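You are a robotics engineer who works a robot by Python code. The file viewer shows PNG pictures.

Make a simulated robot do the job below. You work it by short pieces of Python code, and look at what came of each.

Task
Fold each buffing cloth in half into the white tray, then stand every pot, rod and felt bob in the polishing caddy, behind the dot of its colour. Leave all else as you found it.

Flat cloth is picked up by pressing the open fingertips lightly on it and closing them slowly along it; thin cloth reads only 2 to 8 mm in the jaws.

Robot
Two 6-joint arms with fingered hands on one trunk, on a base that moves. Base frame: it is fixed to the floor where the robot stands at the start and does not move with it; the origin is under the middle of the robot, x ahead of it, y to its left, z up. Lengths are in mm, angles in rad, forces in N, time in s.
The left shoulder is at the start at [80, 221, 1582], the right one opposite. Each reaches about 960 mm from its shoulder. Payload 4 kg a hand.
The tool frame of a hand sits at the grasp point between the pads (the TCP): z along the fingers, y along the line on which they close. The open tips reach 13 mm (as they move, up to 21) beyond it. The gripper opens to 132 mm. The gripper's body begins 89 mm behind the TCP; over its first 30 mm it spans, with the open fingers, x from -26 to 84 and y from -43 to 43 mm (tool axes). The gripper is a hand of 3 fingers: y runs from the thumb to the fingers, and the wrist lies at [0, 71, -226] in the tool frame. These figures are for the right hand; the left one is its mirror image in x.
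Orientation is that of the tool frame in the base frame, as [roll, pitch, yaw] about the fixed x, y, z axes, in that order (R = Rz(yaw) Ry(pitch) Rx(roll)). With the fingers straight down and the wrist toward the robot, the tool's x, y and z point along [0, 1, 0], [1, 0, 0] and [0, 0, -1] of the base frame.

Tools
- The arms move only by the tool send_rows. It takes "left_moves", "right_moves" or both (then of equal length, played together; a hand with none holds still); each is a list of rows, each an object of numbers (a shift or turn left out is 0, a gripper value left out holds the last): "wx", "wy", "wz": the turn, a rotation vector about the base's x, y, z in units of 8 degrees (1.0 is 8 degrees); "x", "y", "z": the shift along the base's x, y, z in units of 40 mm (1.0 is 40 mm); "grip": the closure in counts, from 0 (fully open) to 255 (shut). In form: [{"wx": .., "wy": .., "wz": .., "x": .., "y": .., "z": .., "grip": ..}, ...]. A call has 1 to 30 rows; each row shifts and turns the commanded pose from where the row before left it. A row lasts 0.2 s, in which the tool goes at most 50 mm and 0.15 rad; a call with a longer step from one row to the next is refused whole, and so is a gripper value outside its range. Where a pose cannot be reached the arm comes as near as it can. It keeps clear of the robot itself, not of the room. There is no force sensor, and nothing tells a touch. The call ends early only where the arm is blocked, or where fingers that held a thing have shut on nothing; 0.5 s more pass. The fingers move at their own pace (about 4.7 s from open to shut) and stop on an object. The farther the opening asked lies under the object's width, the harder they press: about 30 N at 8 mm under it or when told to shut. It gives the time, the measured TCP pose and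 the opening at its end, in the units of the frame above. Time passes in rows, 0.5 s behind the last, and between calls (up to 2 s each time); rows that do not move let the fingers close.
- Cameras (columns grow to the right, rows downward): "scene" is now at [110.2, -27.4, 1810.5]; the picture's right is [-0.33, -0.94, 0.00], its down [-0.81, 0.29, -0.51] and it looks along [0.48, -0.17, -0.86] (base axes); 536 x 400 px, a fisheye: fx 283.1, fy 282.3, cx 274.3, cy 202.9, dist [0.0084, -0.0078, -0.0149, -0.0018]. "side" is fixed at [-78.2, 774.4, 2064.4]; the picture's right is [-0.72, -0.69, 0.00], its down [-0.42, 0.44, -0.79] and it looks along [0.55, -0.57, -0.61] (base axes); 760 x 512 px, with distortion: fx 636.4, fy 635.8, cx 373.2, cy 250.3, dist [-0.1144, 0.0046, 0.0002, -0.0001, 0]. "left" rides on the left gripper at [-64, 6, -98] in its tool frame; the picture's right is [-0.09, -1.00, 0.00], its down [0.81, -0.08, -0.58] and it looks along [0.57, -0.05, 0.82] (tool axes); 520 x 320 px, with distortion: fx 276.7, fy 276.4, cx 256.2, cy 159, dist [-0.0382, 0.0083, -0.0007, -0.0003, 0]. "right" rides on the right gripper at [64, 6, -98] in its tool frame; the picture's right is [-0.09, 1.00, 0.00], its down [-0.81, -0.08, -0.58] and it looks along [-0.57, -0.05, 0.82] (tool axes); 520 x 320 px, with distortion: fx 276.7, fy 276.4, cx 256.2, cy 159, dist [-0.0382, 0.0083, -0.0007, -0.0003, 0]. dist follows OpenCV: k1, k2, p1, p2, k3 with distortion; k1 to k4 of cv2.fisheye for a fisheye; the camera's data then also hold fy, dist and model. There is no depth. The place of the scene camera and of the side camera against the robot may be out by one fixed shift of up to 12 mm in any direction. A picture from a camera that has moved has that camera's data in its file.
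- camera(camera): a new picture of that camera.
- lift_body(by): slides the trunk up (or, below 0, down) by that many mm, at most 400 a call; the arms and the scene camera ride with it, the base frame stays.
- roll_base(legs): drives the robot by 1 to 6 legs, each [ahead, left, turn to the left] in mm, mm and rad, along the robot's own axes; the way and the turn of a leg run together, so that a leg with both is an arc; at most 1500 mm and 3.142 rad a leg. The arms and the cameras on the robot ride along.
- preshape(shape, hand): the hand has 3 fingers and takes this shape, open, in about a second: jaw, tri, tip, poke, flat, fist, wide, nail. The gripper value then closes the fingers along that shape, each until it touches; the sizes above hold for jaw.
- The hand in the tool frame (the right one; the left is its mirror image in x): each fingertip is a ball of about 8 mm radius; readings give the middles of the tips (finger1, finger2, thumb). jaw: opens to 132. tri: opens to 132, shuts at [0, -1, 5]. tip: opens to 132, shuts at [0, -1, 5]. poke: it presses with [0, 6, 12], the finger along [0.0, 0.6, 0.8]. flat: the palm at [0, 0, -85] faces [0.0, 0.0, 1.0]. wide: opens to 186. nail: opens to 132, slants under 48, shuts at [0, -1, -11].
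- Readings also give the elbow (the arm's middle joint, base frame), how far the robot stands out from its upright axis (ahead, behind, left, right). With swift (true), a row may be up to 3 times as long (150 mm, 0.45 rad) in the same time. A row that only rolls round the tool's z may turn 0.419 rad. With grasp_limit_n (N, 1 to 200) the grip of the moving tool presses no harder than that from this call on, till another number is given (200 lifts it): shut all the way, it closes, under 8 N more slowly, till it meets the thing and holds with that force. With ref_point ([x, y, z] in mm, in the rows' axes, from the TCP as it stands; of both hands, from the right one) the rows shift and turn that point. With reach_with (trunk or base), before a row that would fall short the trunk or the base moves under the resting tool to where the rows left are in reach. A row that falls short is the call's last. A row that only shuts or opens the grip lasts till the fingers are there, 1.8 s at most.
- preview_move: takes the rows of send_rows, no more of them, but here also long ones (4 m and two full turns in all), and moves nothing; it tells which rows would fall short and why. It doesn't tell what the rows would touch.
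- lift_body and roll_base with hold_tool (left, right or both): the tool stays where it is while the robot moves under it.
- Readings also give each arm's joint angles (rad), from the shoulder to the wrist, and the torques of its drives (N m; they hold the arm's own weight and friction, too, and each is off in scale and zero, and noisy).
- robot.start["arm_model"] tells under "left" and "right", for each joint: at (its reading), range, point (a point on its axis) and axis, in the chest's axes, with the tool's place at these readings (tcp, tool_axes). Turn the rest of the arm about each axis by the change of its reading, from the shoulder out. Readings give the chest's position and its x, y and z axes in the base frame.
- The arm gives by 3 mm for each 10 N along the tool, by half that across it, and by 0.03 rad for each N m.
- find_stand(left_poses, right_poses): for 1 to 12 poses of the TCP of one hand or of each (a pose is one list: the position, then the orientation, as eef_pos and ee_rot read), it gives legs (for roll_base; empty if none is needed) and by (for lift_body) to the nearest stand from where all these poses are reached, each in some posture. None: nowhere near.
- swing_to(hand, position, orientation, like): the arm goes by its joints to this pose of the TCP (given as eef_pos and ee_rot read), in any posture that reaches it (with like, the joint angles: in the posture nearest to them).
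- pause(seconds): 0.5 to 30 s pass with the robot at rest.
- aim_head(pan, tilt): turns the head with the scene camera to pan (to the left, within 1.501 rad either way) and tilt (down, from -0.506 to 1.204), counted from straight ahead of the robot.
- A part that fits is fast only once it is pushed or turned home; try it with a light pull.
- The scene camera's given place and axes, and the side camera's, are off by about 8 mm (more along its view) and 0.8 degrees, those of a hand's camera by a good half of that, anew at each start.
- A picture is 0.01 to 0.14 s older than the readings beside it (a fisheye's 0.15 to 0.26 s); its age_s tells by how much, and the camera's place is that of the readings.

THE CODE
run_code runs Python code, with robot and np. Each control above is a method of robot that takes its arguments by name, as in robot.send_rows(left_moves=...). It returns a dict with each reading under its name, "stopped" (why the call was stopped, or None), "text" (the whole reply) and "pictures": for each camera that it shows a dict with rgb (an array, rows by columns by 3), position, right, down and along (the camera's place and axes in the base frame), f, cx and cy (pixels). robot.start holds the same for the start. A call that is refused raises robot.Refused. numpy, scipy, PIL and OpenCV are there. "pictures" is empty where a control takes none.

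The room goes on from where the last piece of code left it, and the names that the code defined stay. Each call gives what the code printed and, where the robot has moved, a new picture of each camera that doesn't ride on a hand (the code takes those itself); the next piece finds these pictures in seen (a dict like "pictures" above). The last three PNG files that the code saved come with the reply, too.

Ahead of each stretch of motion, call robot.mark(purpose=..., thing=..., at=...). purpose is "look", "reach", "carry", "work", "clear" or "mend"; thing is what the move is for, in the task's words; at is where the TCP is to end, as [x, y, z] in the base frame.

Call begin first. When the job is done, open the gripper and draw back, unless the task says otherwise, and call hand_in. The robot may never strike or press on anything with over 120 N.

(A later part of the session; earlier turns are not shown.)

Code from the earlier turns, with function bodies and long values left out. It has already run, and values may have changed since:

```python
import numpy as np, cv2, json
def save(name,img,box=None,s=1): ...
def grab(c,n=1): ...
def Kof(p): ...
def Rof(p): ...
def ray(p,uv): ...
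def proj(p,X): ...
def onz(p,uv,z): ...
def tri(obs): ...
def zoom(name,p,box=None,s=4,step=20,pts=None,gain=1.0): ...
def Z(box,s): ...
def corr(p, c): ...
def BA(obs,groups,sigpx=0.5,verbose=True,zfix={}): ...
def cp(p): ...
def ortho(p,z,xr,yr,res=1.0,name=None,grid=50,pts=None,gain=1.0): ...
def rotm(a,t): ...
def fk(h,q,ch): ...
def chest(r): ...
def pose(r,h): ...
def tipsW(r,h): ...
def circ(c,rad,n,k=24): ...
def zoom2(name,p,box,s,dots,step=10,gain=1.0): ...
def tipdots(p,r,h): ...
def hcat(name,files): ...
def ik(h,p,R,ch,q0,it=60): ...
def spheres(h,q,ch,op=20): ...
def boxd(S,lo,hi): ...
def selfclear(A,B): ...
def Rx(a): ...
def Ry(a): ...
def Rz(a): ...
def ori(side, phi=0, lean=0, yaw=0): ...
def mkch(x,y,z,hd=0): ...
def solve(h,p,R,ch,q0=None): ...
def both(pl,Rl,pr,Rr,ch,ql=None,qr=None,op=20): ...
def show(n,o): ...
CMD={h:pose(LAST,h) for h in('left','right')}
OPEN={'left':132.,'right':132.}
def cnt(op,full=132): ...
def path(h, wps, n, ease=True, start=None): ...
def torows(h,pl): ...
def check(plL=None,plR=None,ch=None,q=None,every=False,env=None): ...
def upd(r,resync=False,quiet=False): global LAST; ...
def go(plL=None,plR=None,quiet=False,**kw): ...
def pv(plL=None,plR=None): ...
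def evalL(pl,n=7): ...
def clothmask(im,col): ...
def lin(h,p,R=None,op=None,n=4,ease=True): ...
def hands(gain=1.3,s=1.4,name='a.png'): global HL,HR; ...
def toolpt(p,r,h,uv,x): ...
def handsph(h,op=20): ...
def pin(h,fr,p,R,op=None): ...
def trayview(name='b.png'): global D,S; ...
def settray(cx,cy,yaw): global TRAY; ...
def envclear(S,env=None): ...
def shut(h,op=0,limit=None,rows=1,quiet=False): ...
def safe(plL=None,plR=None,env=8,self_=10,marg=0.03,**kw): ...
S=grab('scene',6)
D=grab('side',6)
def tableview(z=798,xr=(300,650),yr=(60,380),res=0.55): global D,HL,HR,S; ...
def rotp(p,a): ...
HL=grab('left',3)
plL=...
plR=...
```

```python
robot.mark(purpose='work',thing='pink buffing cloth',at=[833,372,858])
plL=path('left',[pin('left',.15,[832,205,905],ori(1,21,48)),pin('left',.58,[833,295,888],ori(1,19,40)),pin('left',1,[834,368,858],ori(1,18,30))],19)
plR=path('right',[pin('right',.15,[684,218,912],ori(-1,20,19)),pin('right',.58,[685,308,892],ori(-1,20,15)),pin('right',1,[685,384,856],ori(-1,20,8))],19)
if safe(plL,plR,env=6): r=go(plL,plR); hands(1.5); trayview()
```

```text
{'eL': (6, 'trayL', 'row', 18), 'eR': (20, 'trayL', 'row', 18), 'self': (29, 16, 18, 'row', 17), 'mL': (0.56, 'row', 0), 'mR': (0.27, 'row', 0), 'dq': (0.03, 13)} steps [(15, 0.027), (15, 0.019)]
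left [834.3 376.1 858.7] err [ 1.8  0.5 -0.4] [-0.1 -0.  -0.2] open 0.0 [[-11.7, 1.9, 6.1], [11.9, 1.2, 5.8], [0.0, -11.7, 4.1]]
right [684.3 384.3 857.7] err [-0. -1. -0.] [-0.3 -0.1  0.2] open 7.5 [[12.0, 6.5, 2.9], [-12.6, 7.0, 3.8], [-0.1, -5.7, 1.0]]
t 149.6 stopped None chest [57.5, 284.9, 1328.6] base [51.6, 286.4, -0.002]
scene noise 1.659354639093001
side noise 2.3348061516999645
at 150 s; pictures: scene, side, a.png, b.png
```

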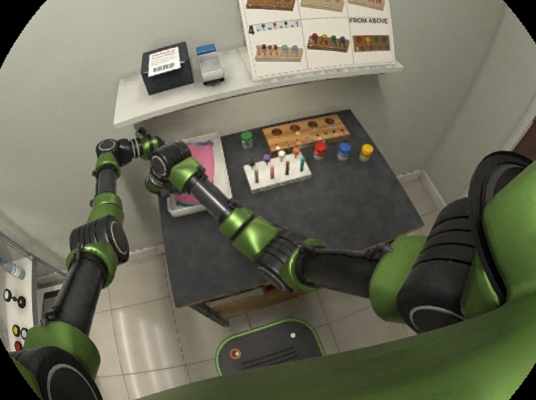

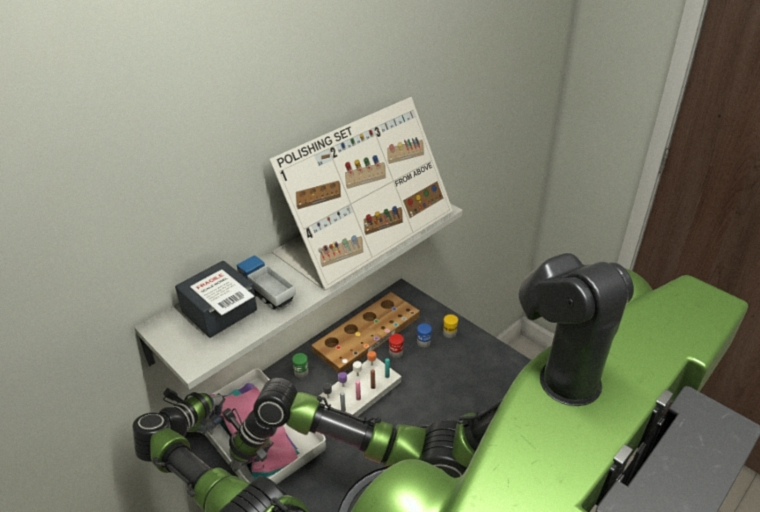

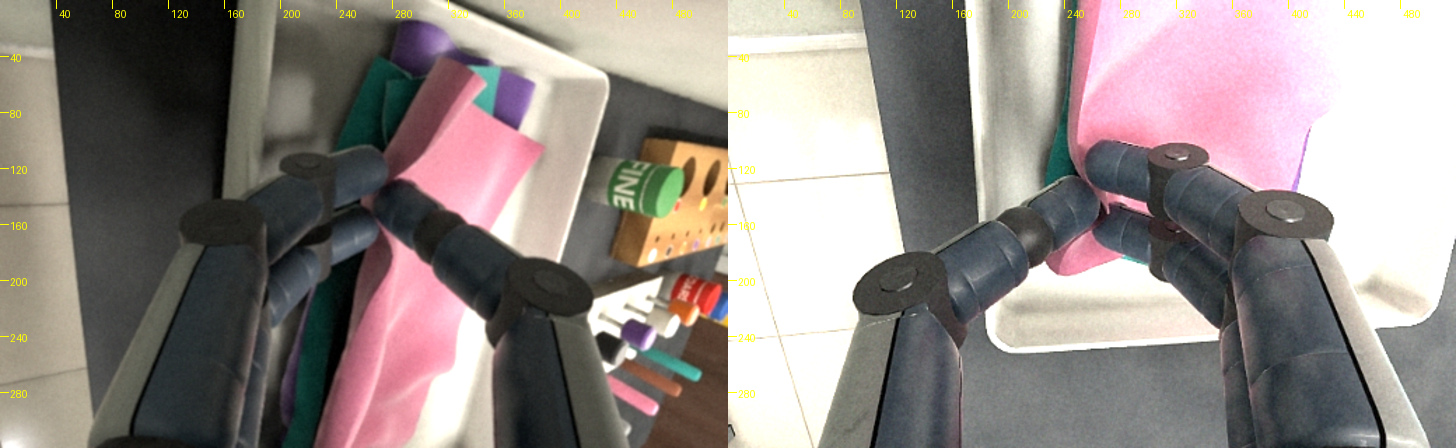

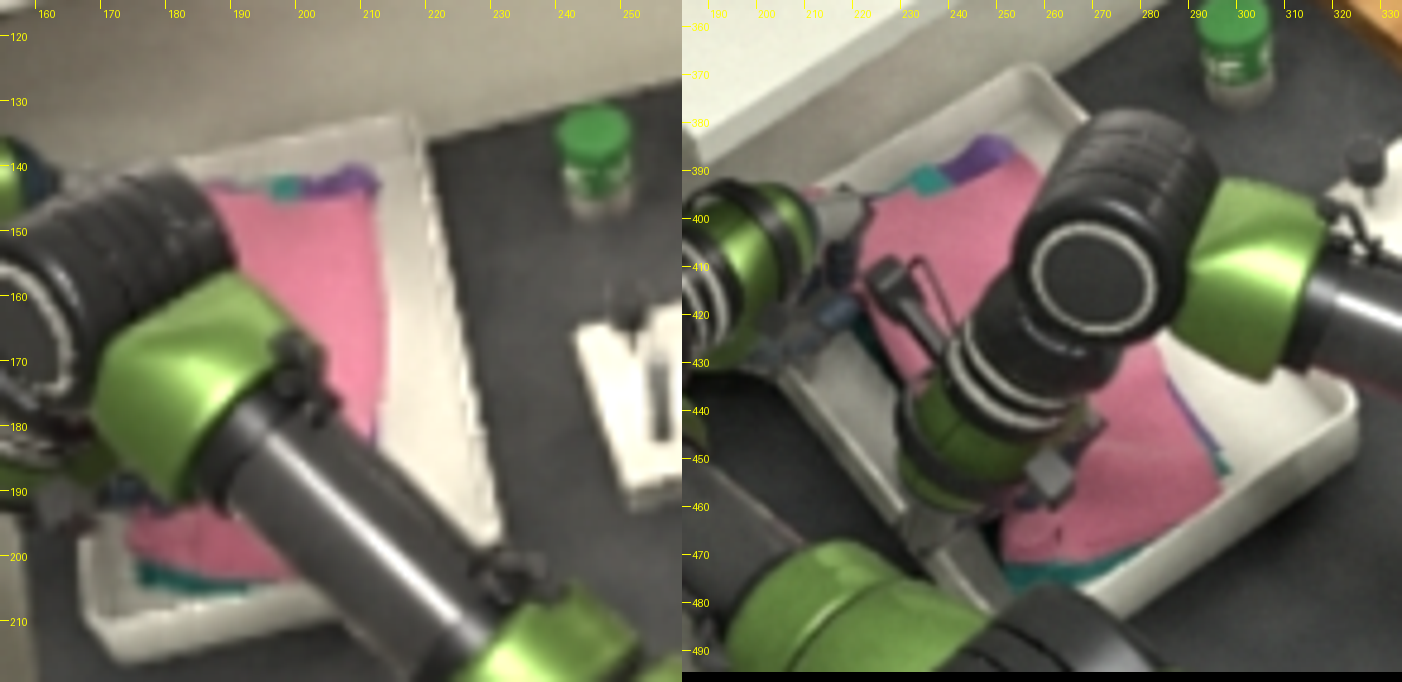

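```python
robot.mark(purpose='clear',thing='pink buffing cloth',at=[810,375,900])
pl0,pr0=CMD['left'][0].copy(),CMD['right'][0].copy()
OPEN['left']=2.;OPEN['right']=6.
plL=path('left',[(.5,pl0+[0,0,6],ori(1,18,27),28),(1,pl0+[-22,2,40],ori(1,24,34),34)],10,ease=False)
plR=path('right',[(.5,pr0+[-1,0,4],None,30),(1,pr0+[-35,-8,52],ori(-1,24,6),40)],10,ease=False)
if safe(plL,plR,env=5): r=go(plL,plR); hands(1.3); trayview()
```

```text
{'eL': (6, 'trayL', 'row', 0), 'eR': (10, 'trayL', 'row', 4), 'self': (26, 16, 18, 'row', 3), 'mL': (0.59, 'row', 0), 'mR': (0.58, 'row', 9), 'dq': (0.08, 8)} steps [(11, 0.032), (17, 0.016)]
left [811.7 377.7 898.8] err [ 1.2  0.1 -0.3] [-0.1 -0.1 -0.1] open 32.0 [[-12.2, 25.5, 5.0], [11.8, 25.1, 6.7], [0.2, -25.8, 4.0]]
right [649.2 376.2 909.9] err [-0.1 -1.1  0.2] [-0.5  0.2  0.1] open 39.2 [[11.6, 28.1, 4.7], [-11.0, 27.9, 6.2], [-0.6, -28.7, 3.7]]
t 152.4 stopped None chest [57.2, 284.8, 1328.6] base [51.6, 286.4, -0.002]
scene noise 1.661256035070695
side noise 2.342552350190345
at 152 s; pictures: scene, side, a.png, b.png
```

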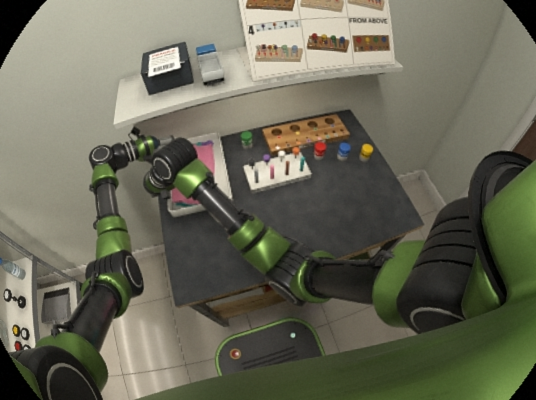

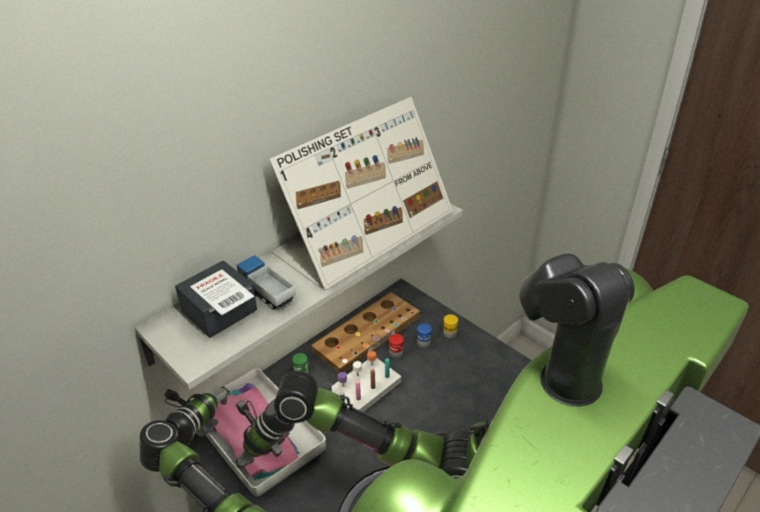

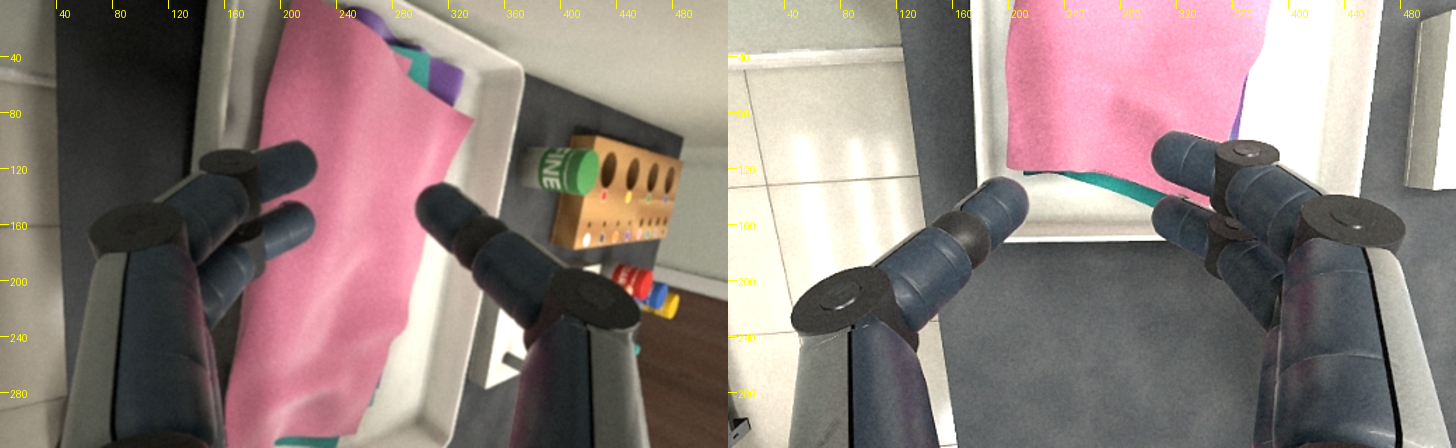

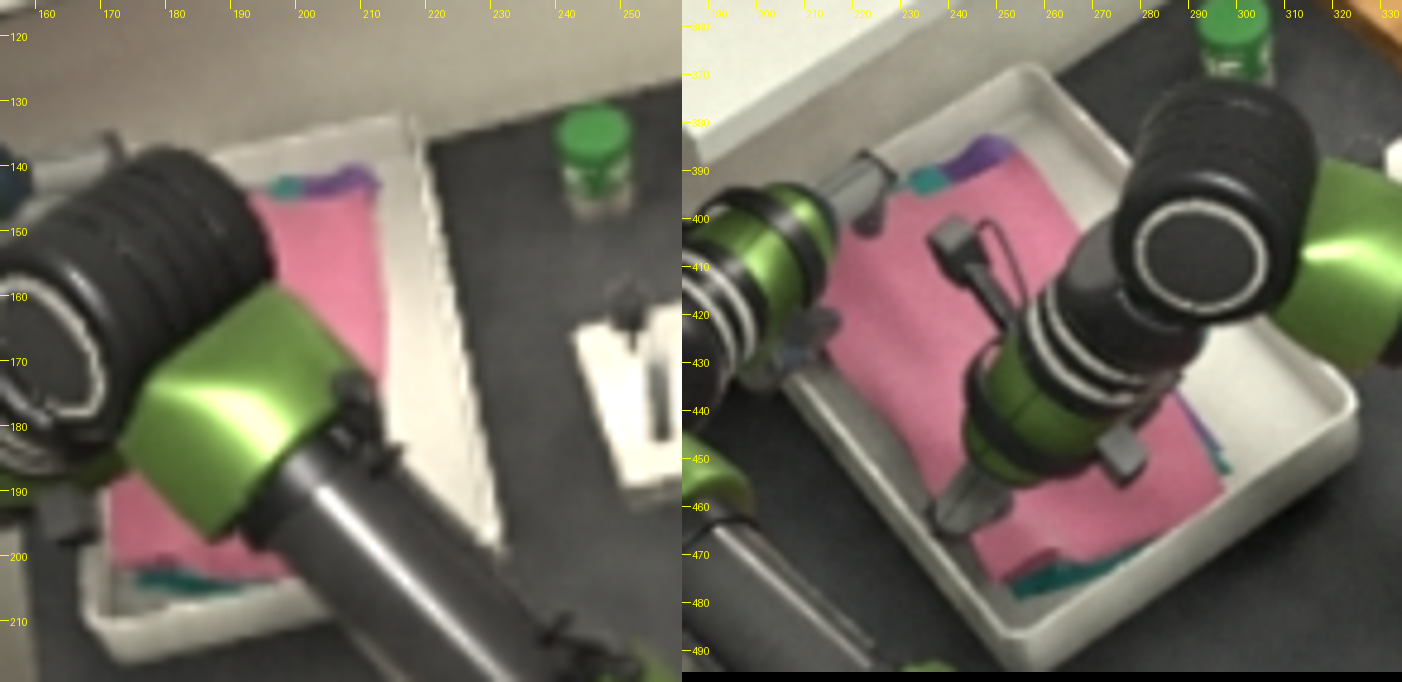

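```python
HL=grab('left',4);HR=grab('right',4)
ortho(HL,822,(600,930),(200,440),0.4,'h1.png',gain=1.4);ortho(HR,822,(600,930),(200,440),0.4,'h2.png',gain=1.0);hcat('b.png',['h1.png','h2.png'])
ortho(D,825,(590,940),(170,480),0.5,'h1.png',gain=1.3);ortho(S,825,(590,940),(170,480),0.5,'h2.png');hcat('c.png',['h1.png','h2.png'])
```

```text
left noise 2.2012802069792015
right noise 3.700397933619569
at 152 s; pictures: b.png, c.png
```

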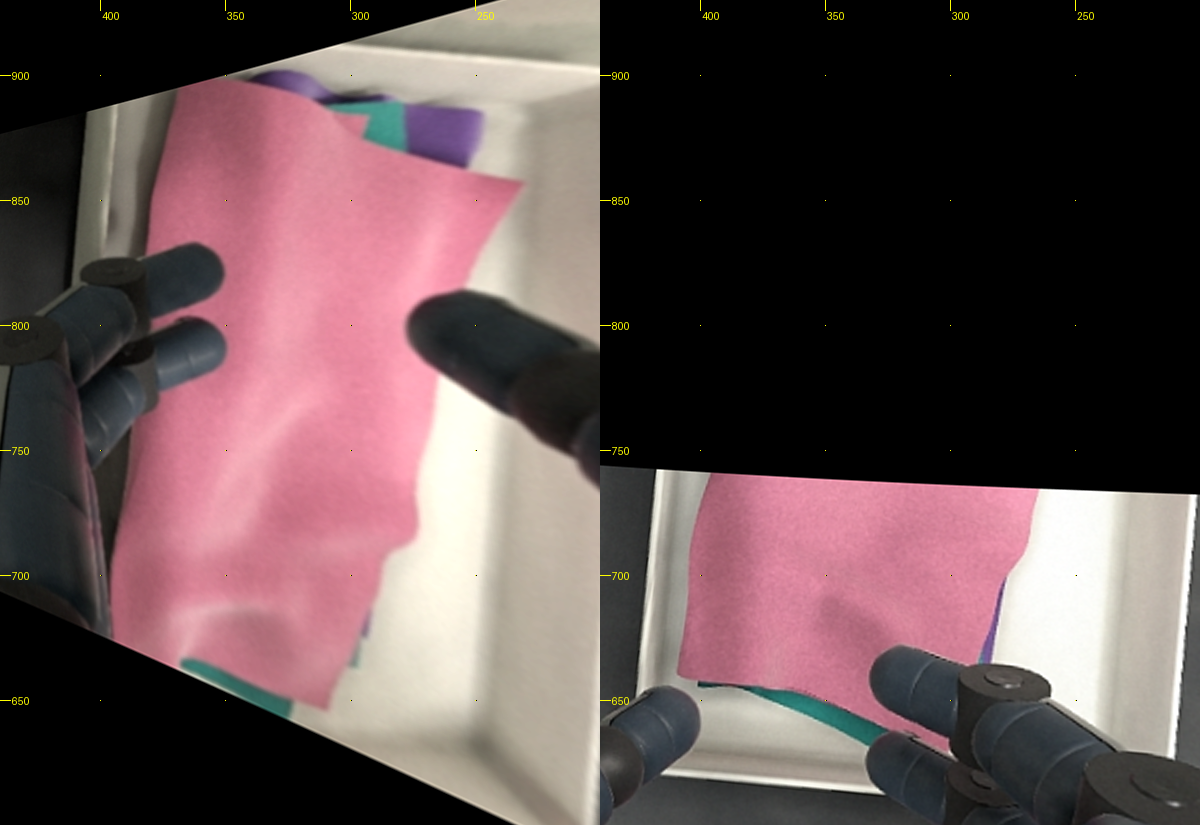

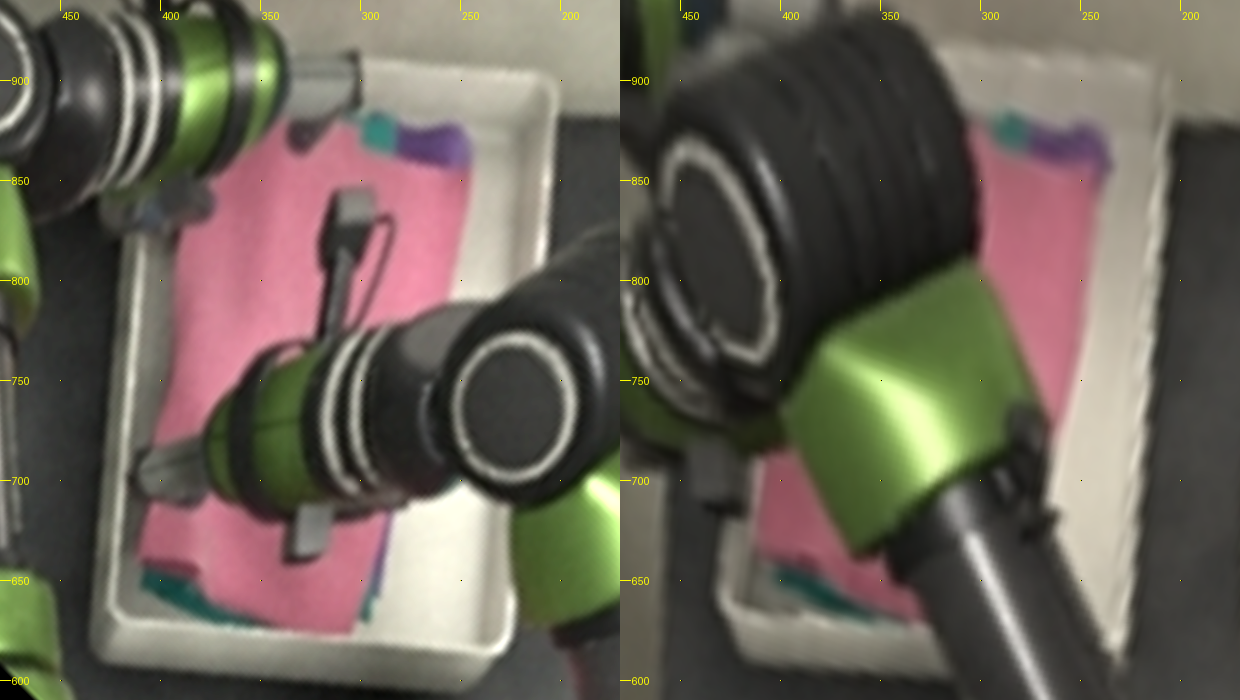

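```python
robot.mark(purpose='mend',thing='pink buffing cloth',at=[846,322,834])
plR=path('right',[(.35,[570,290,930],ori(-1,28,3),50),(1,[500,90,930],ori(-1,38,0),60)],12)
plL=path('left',[(.3,[812,360,892],ori(1,25,32),None),(.75,[830,288,856],ori(1,25,8),22),(1,[833,283,833],ori(1,23,2),22)],12)
if safe(plL,plR,env=8): r=go(plL,plR); HL=grab('left',2); zoom('a.png',HL,None,2.5,20,gain=1.3); print(r['left_joint torques'])
```

```text
{'eL': (21, 'shelfL', 'row', 6), 'eR': (61, 'trayN', 'row', 0), 'self': (69, 25, 15, 'row', 0), 'mL': (0.66, 'row', 0), 'mR': (0.13, 'row', 10), 'dq': (0.11, 9)} steps [(24, 0.096), (33, 0.029)]
left [834.6 282.6 831.9] err [ 1.6 -0.4 -1.1] [-0.2  0.1 -0.4] open 21.0 [[-11.4, 19.0, 5.8], [12.4, 18.2, 4.5], [0.0, -19.9, 3.5]]
right [500.   89.2 930.5] err [ 0.  -0.8  0.5] [-0.3  0.1 -0.1] open 59.5 [[12.5, 38.0, 5.2], [-12.3, 36.9, 4.5], [0.2, -39.4, 3.8]]
t 156.3 stopped None chest [56.1, 283.2, 1328.7] base [51.6, 286.4, -0.002]
left noise 2.416659938621223
[0.0, 28.25, -1.1, 7.68, 0.45, 0.33, -0.17]
at 156 s; pictures: scene, side, a.png
```

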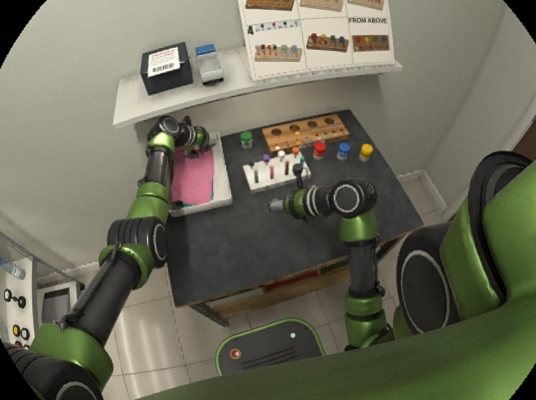

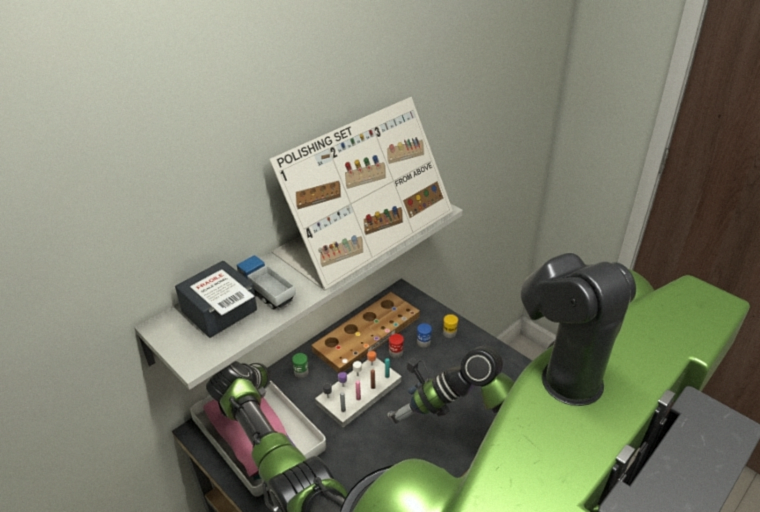

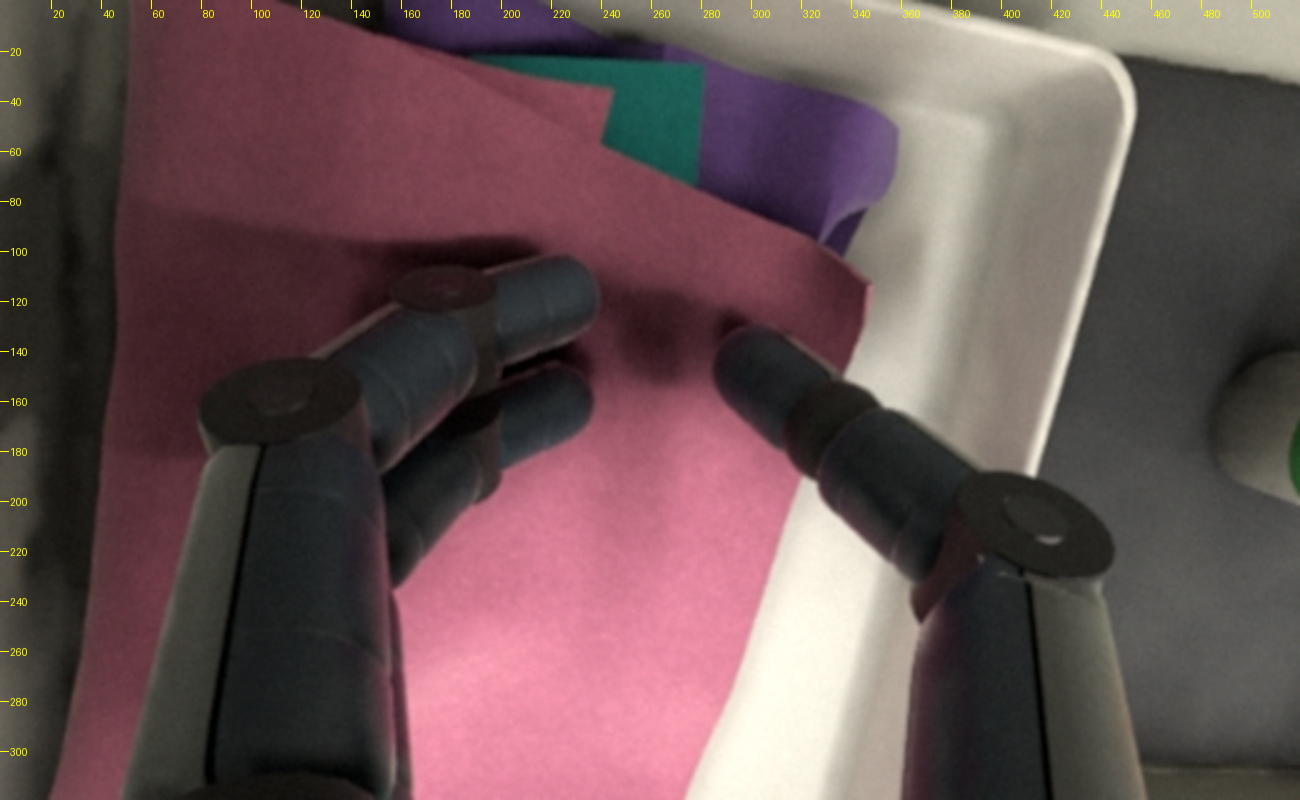

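```python
def corners(p,pts,z=820): return onz(cp(p),pts,z).round()
print(corners(HL,[(349,114),(245,35),(281,26),(358,50)]))
plL=path('left',[(.2,[833,284,831],None,None),(1,[839,303,831],ori(1,23,2,3),22)],6)
if safe(plL,env=8): r=go(plL); HL=grab('left',2); zoom('a.png',HL,None,2.5,20,gain=1.3)
```

```text
[[854. 239. 820.]
 [885. 292. 820.]
 [891. 276. 820.]
 [884. 239. 820.]]
{'eL': (27, 'wall', 'row', 5), 'eR': (110, 'rack', 'row', 0), 'self': (215, 26, 13, 'row', 0), 'mL': (0.72, 'row', 0), 'mR': (0.13, 'row', 0), 'dq': (0.03, 0)} steps [(6, 0.013)]
left [840.4 302.3 830. ] err [ 1.4 -0.7 -1. ] [-0.3  0.4 -0.2] open 21.0 [[-11.4, 19.0, 5.8], [12.4, 18.2, 4.5], [0.0, -19.9, 3.5]]
right [499.9  89.3 930.4] err [-0.1 -0.7  0.4] [-0.3  0.1 -0.1] open 59.5 [[12.5, 38.0, 5.2], [-12.3, 36.9, 4.5], [0.2, -39.4, 3.8]]
t 158.0 stopped None chest [56.0, 283.3, 1328.7] base [51.6, 286.4, -0.002]
left noise 2.5483501357536653
at 158 s; pictures: scene, side, a.png
```

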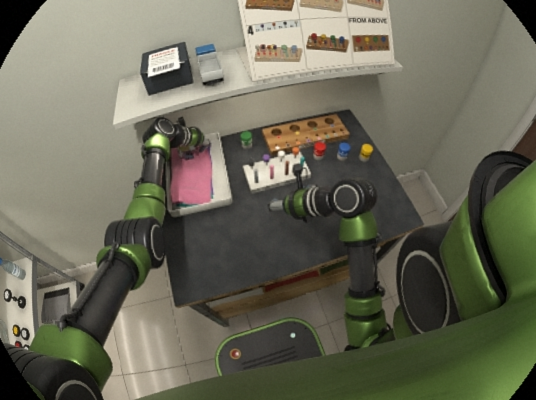

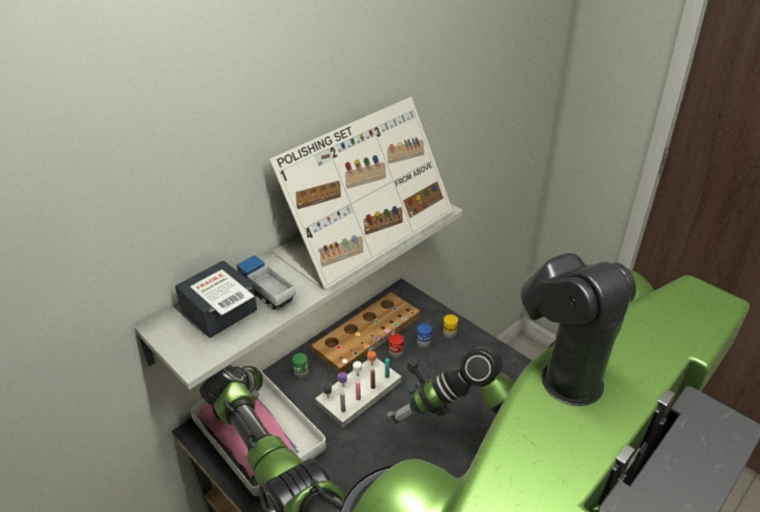

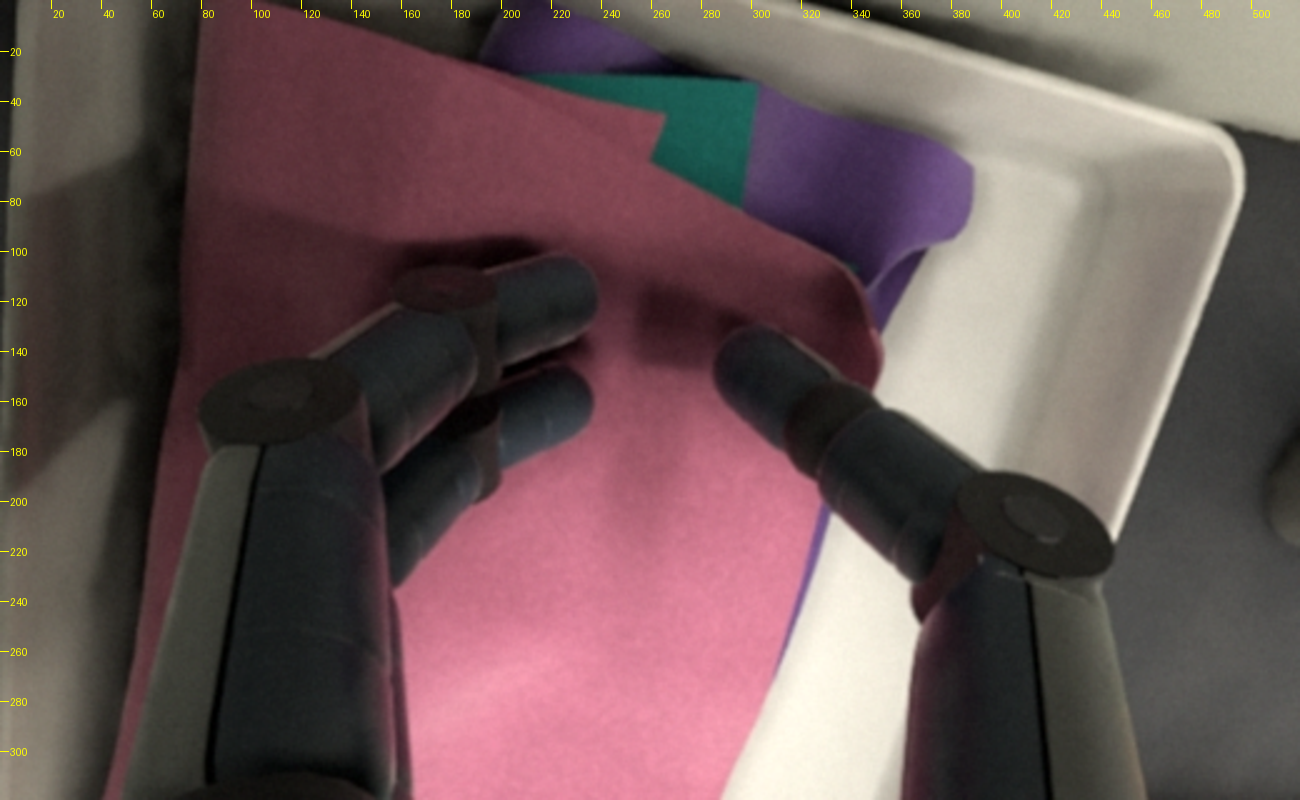

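```python
print(corners(HL,[(348,125),(266,46),(303,33),(388,66),(75,60),(70,150)]))
ortho(HL,820,(740,930),(200,440),0.3,'b.png',gain=1.5)
```

```text
[[857. 260. 820.]
 [887. 305. 820.]
 [895. 289. 820.]
 [887. 246. 820.]
 [870. 386. 820.]
 [829. 389. 820.]]
at 158 s; pictures: b.png
```

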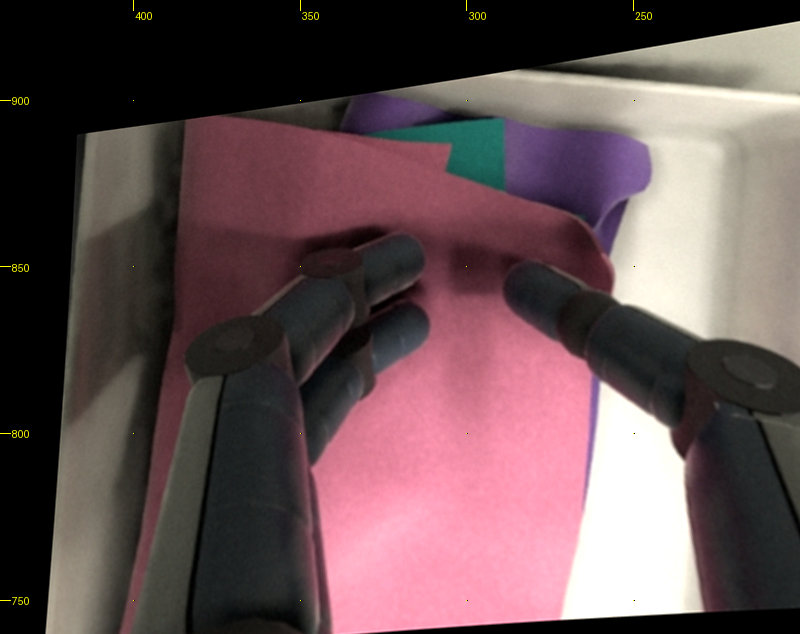

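```python
plL=path('left',[(.25,[839,303,827],None,None),(1,[836,285,827],ori(1,23,2,0),22)],6)
if safe(plL,env=8): r=go(plL,quiet=True); HL=grab('left',2); ortho(HL,820,(740,930),(200,440),0.35,'h1.png',gain=1.5)
plL=path('left',[(.3,[836,285,838],ori(1,20,2,0),None),(1,[843,307,838],ori(1,20,2,3),22)],8)
if safe(plL,env=8): r=go(plL); HL=grab('left',2); ortho(HL,820,(740,930),(200,440),0.35,'h2.png',gain=1.5); hcat('b.png',['h1.png','h2.png'])
```

```text
{'eL': (27, 'wall', 'row', 0), 'eR': (110, 'rack', 'row', 0), 'self': (216, 28, 15, 'row', 5), 'mL': (0.68, 'row', 5), 'mR': (0.14, 'row', 0), 'dq': (0.03, 0)} steps [(6, 0.014)]
left noise 7.074457124362447
{'eL': (17, 'wall', 'row', 7), 'eR': (110, 'rack', 'row', 0), 'self': (216, 28, 15, 'row', 0), 'mL': (0.63, 'row', 2), 'mR': (0.14, 'row', 0), 'dq': (0.04, 0)} steps [(6, 0.021)]
left [844.6 307.3 837.3] err [ 1.6  0.3 -0.7] [-0.1  0.1 -0.3] open 21.0 [[-11.4, 19.0, 5.8], [12.2, 19.7, 4.7], [0.0, -19.9, 3.5]]
right [500.2  89.2 930.7] err [ 0.2 -0.8  0.7] [-0.3  0.1 -0.1] open 59.5 [[12.5, 38.0, 5.2], [-12.3, 36.9, 4.5], [0.2, -39.4, 3.8]]
t 161.9 stopped None chest [56.1, 283.4, 1328.7] base [51.6, 286.4, -0.002]
left noise 2.12229650258747
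at 162 s; pictures: scene, side, b.png
```

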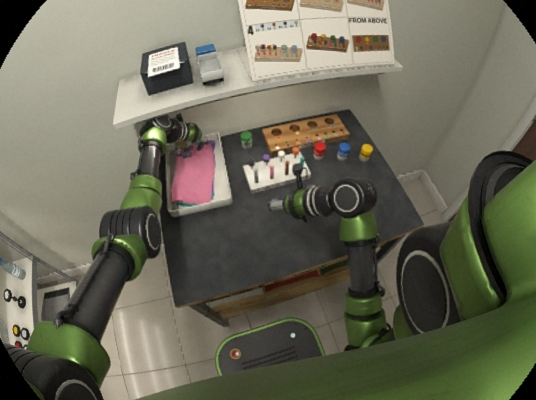

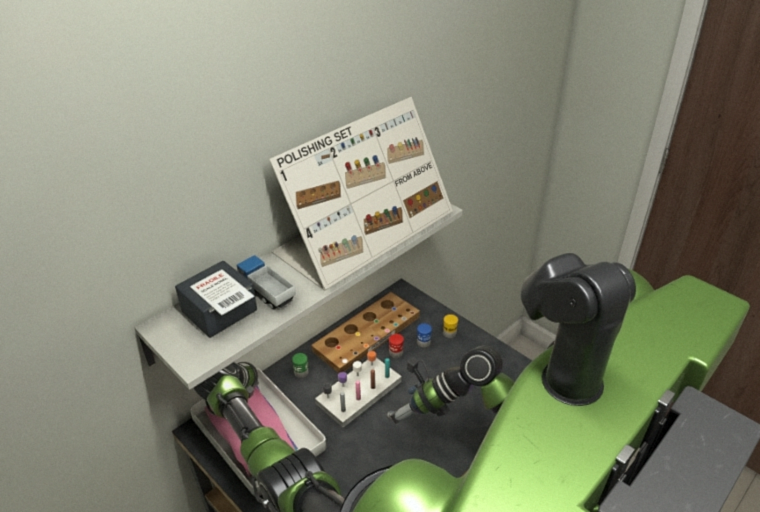

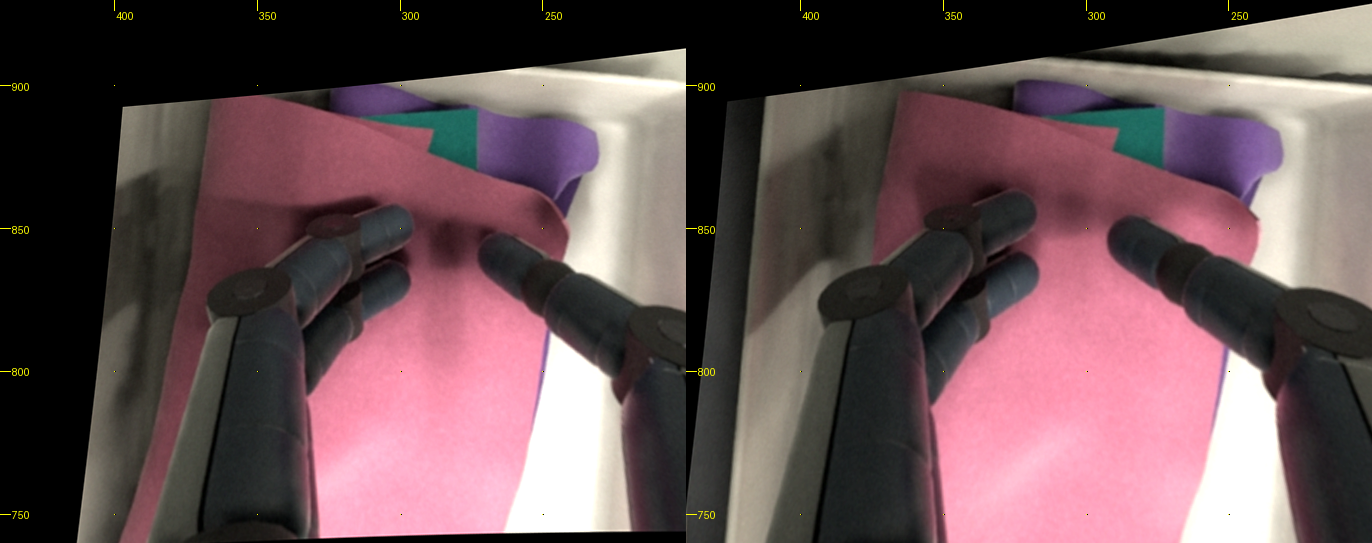

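```python
plL=path('left',[(.2,[840,296,843],None,None),(.42,[832,276,840],ori(1,14,0,0),None),(.52,[832,276,831.5],None,None),(1,[838,298,831.5],ori(1,15,0,3),22)],14,ease=False)
if safe(plL,env=7): r=go(plL); HL=grab('left',2); ortho(HL,820,(740,930),(200,440),0.3,'b.png',gain=1.5)
```

```text
{'eL': (11, 'wall', 'row', 13), 'eR': (110, 'rack', 'row', 0), 'self': (218, 28, 15, 'row', 3), 'mL': (0.25, 'row', 6), 'mR': (0.13, 'row', 0), 'dq': (0.14, 5)} steps [(9, 0.04)]
left [839.5 297.8 830.1] err [ 1.5 -0.2 -1.4] [-0.2  0.4 -0.1] open 21.0 [[-11.4, 19.0, 5.8], [12.2, 19.7, 4.7], [0.0, -19.9, 3.5]]
right [500.3  89.2 930.6] err [ 0.3 -0.8  0.6] [-0.3  0.1 -0.1] open 59.5 [[12.5, 38.0, 5.2], [-12.3, 36.9, 4.5], [0.2, -39.4, 3.8]]
t 165.2 stopped None chest [56.3, 283.3, 1328.7] base [51.6, 286.4, -0.002]
left noise 2.03775846623514
at 165 s; pictures: scene, side, b.png
```

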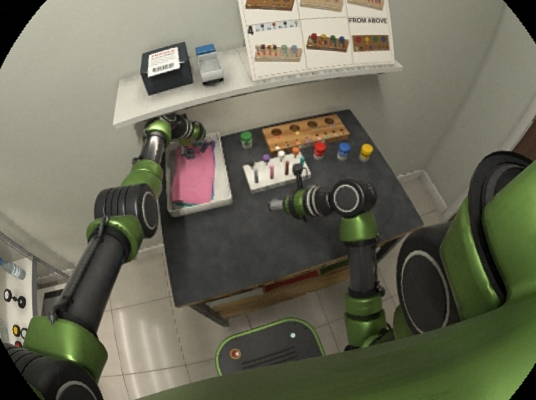

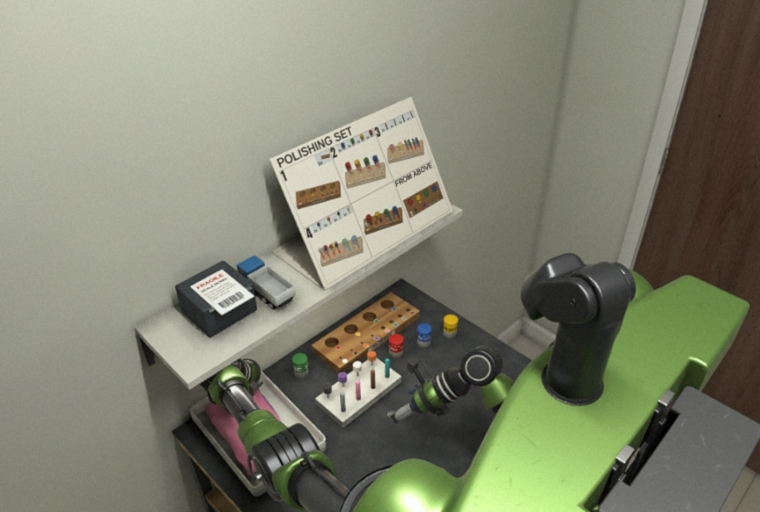

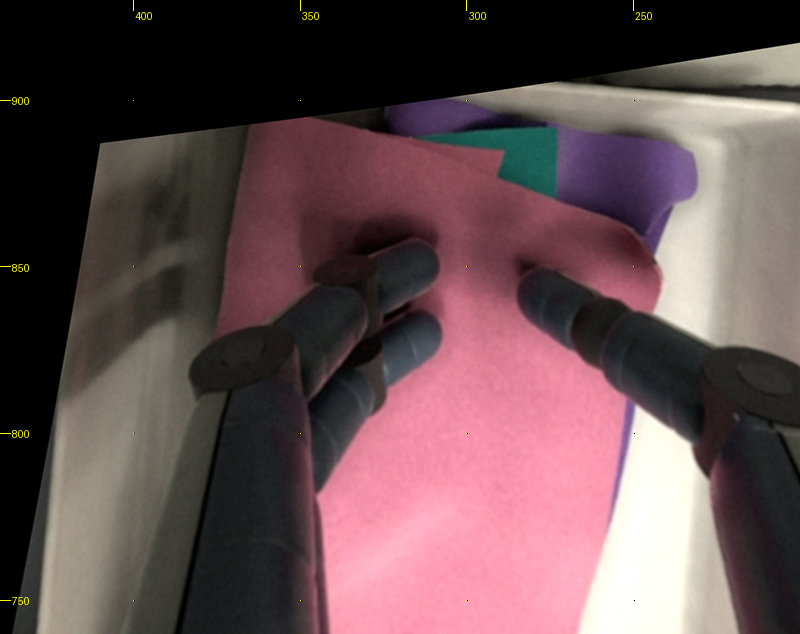

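```python
HA=HL
plL=path('left',[(.35,[836,296,850],ori(1,22,2,0),30),(1,[842,256,856],ori(1,28,-4,0),44)],7)
if safe(plL,env=7): r=go(plL); HB=grab('left',3); zoom('a.png',HA,(260,20,460,220),4.5,20,gain=1.7); zoom('b.png',HB,(180,20,380,220),4.5,20,gain=1.7); trayview('c.png')
```

```text
{'eL': (10, 'trayR', 'row', 6), 'eR': (110, 'rack', 'row', 0), 'self': (188, 26, 13, 'row', 6), 'mL': (0.57, 'row', 0), 'mR': (0.13, 'row', 0), 'dq': (0.13, 1)} steps [(12, 0.056)]
left [842.7 255.8 855.5] err [ 0.7 -0.2 -0.5] [-0.1  0.3  0. ] open 42.5 [[-12.0, 30.2, 6.0], [11.8, 30.9, 4.2], [-0.2, -30.9, 4.8]]
right [500.3  89.1 930.6] err [ 0.3 -0.9  0.6] [-0.3  0.1 -0.1] open 59.5 [[12.5, 38.0, 5.2], [-12.3, 36.9, 4.5], [0.2, -39.4, 3.8]]
t 167.2 stopped None chest [56.0, 283.1, 1328.6] base [51.6, 286.4, -0.002]
left noise 2.968506263999916
scene noise 1.6626715188963075
side noise 2.3435181148688446
at 167 s; pictures: scene, side, a.png, b.png, c.png
```

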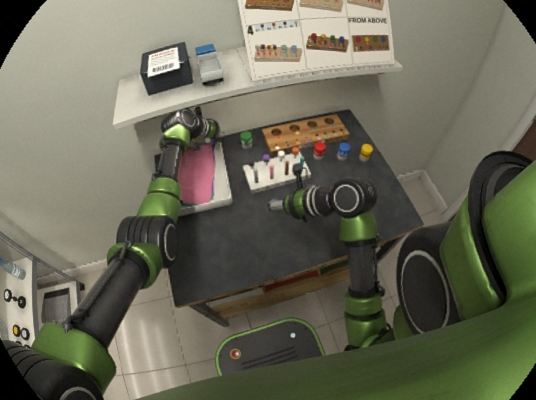

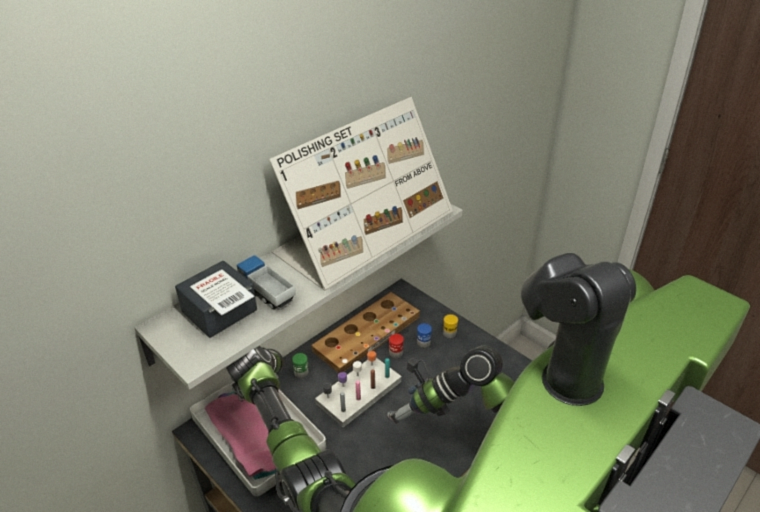

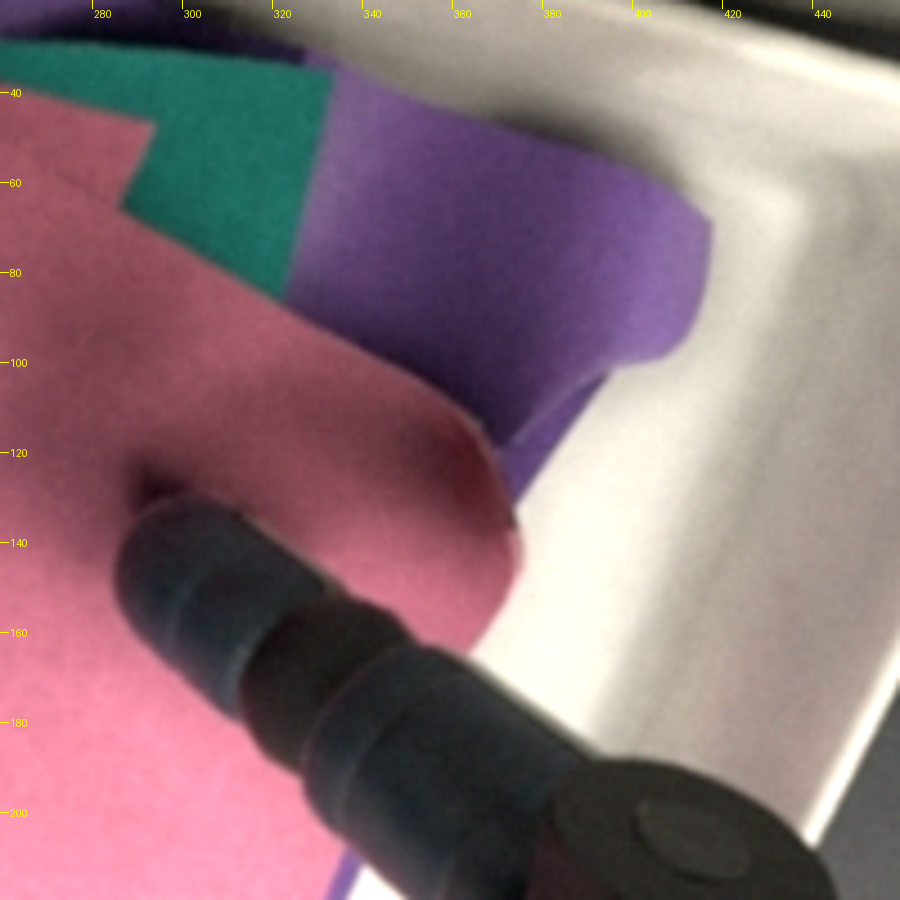

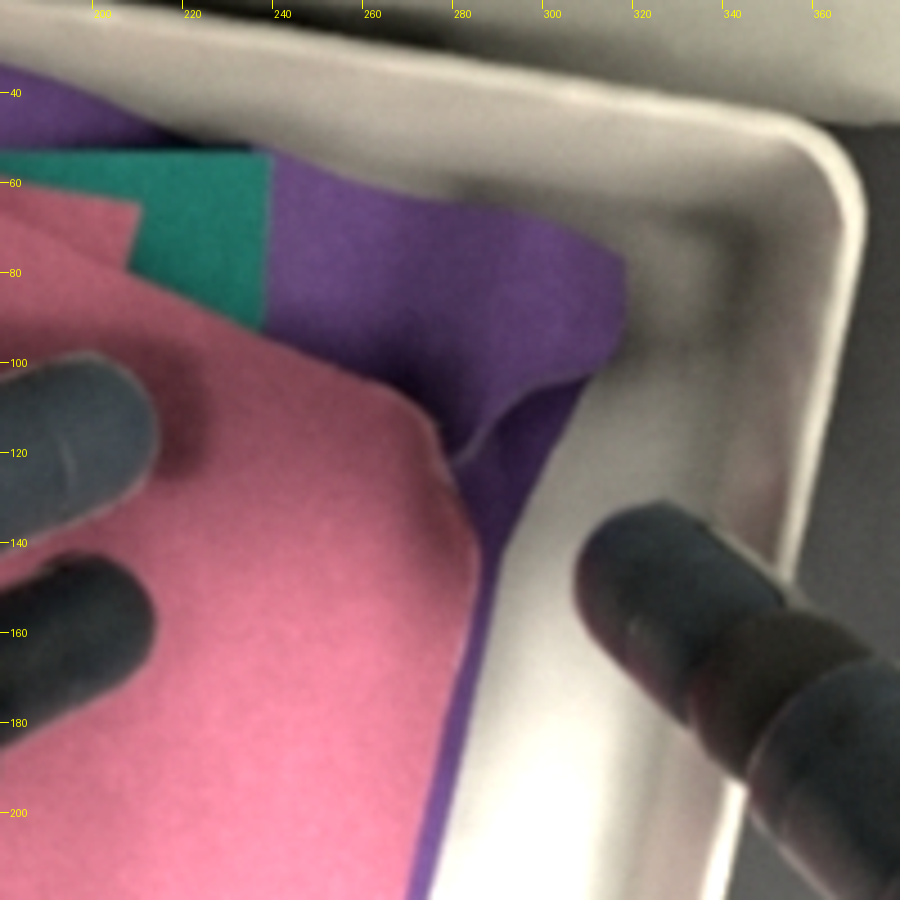

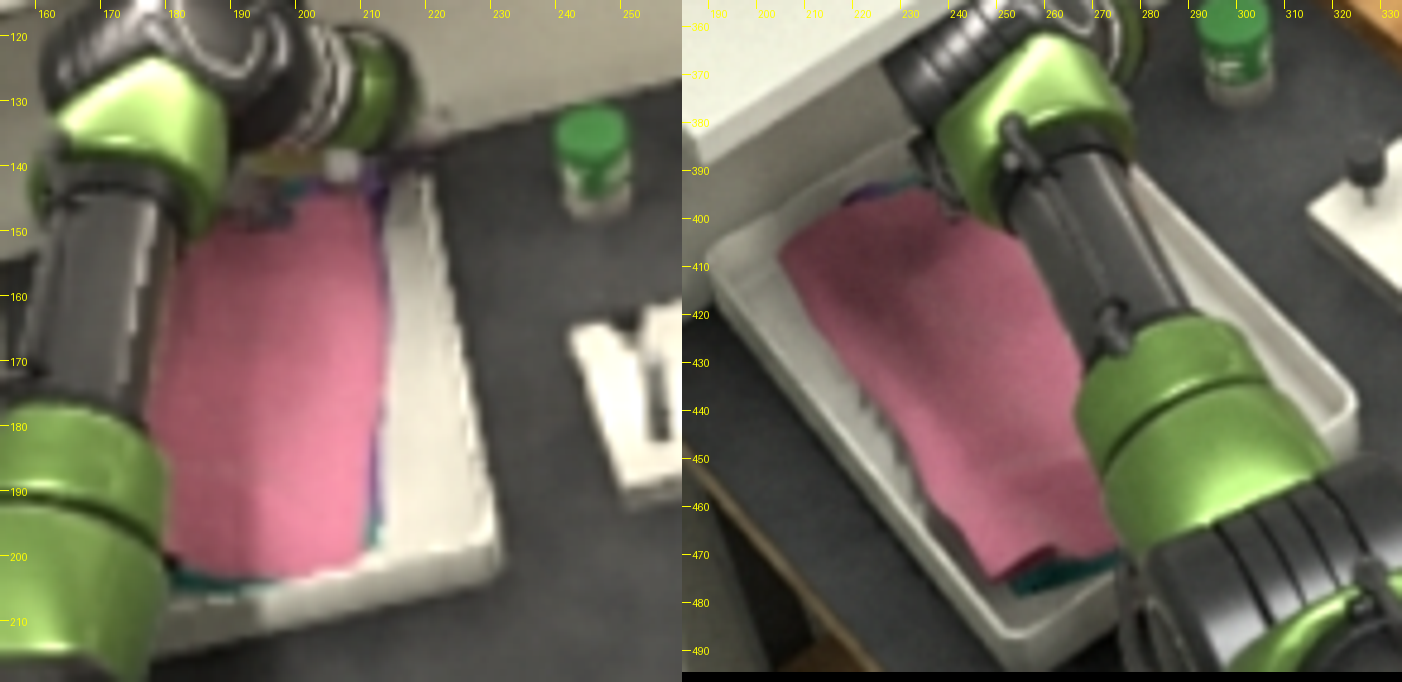

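```python
for n,a,b in(('tip',(371,124),(278,122)),('e1',(362,110),(272,108)),('e2',(376,143),(286,143)),('botc',(294,47),(211,65)),('teal',(334,35),(240,53)),('pur',(418,68),(318,77)),('topedge',(322,87),(238,93))):
    print(n,tri([(cp(HA),np.array(a)),(cp(HB),np.array(b))]))
```

```text
tip (array([857.1, 247. , 821.1]), [array([-0.,  0.]), array([ 0., -0.])])
e1 (array([863.7, 251.5, 818.6]), [array([ 1.6, -2. ]), array([-1. ,  1.8])])
e2 (array([846.6, 240.8, 818. ]), [array([-1.4,  1.9]), array([ 0.9, -1.8])])
botc (array([885.8, 288. , 815.6]), [array([ 0.7, -1.3]), array([-0.4,  1. ])])
teal (array([893.2, 271.8, 816.8]), [array([ 1. , -1.6]), array([-0.5,  1.3])])
pur (array([885.5, 225.2, 808.2]), [array([ 0.4, -0.5]), array([-0.2,  0.5])])
topedge (array([871. , 271.6, 815.1]), [array([ 1.3, -1.9]), array([-0.8,  1.6])])
at 167 s; pictures: none, as the robot has not moved
```

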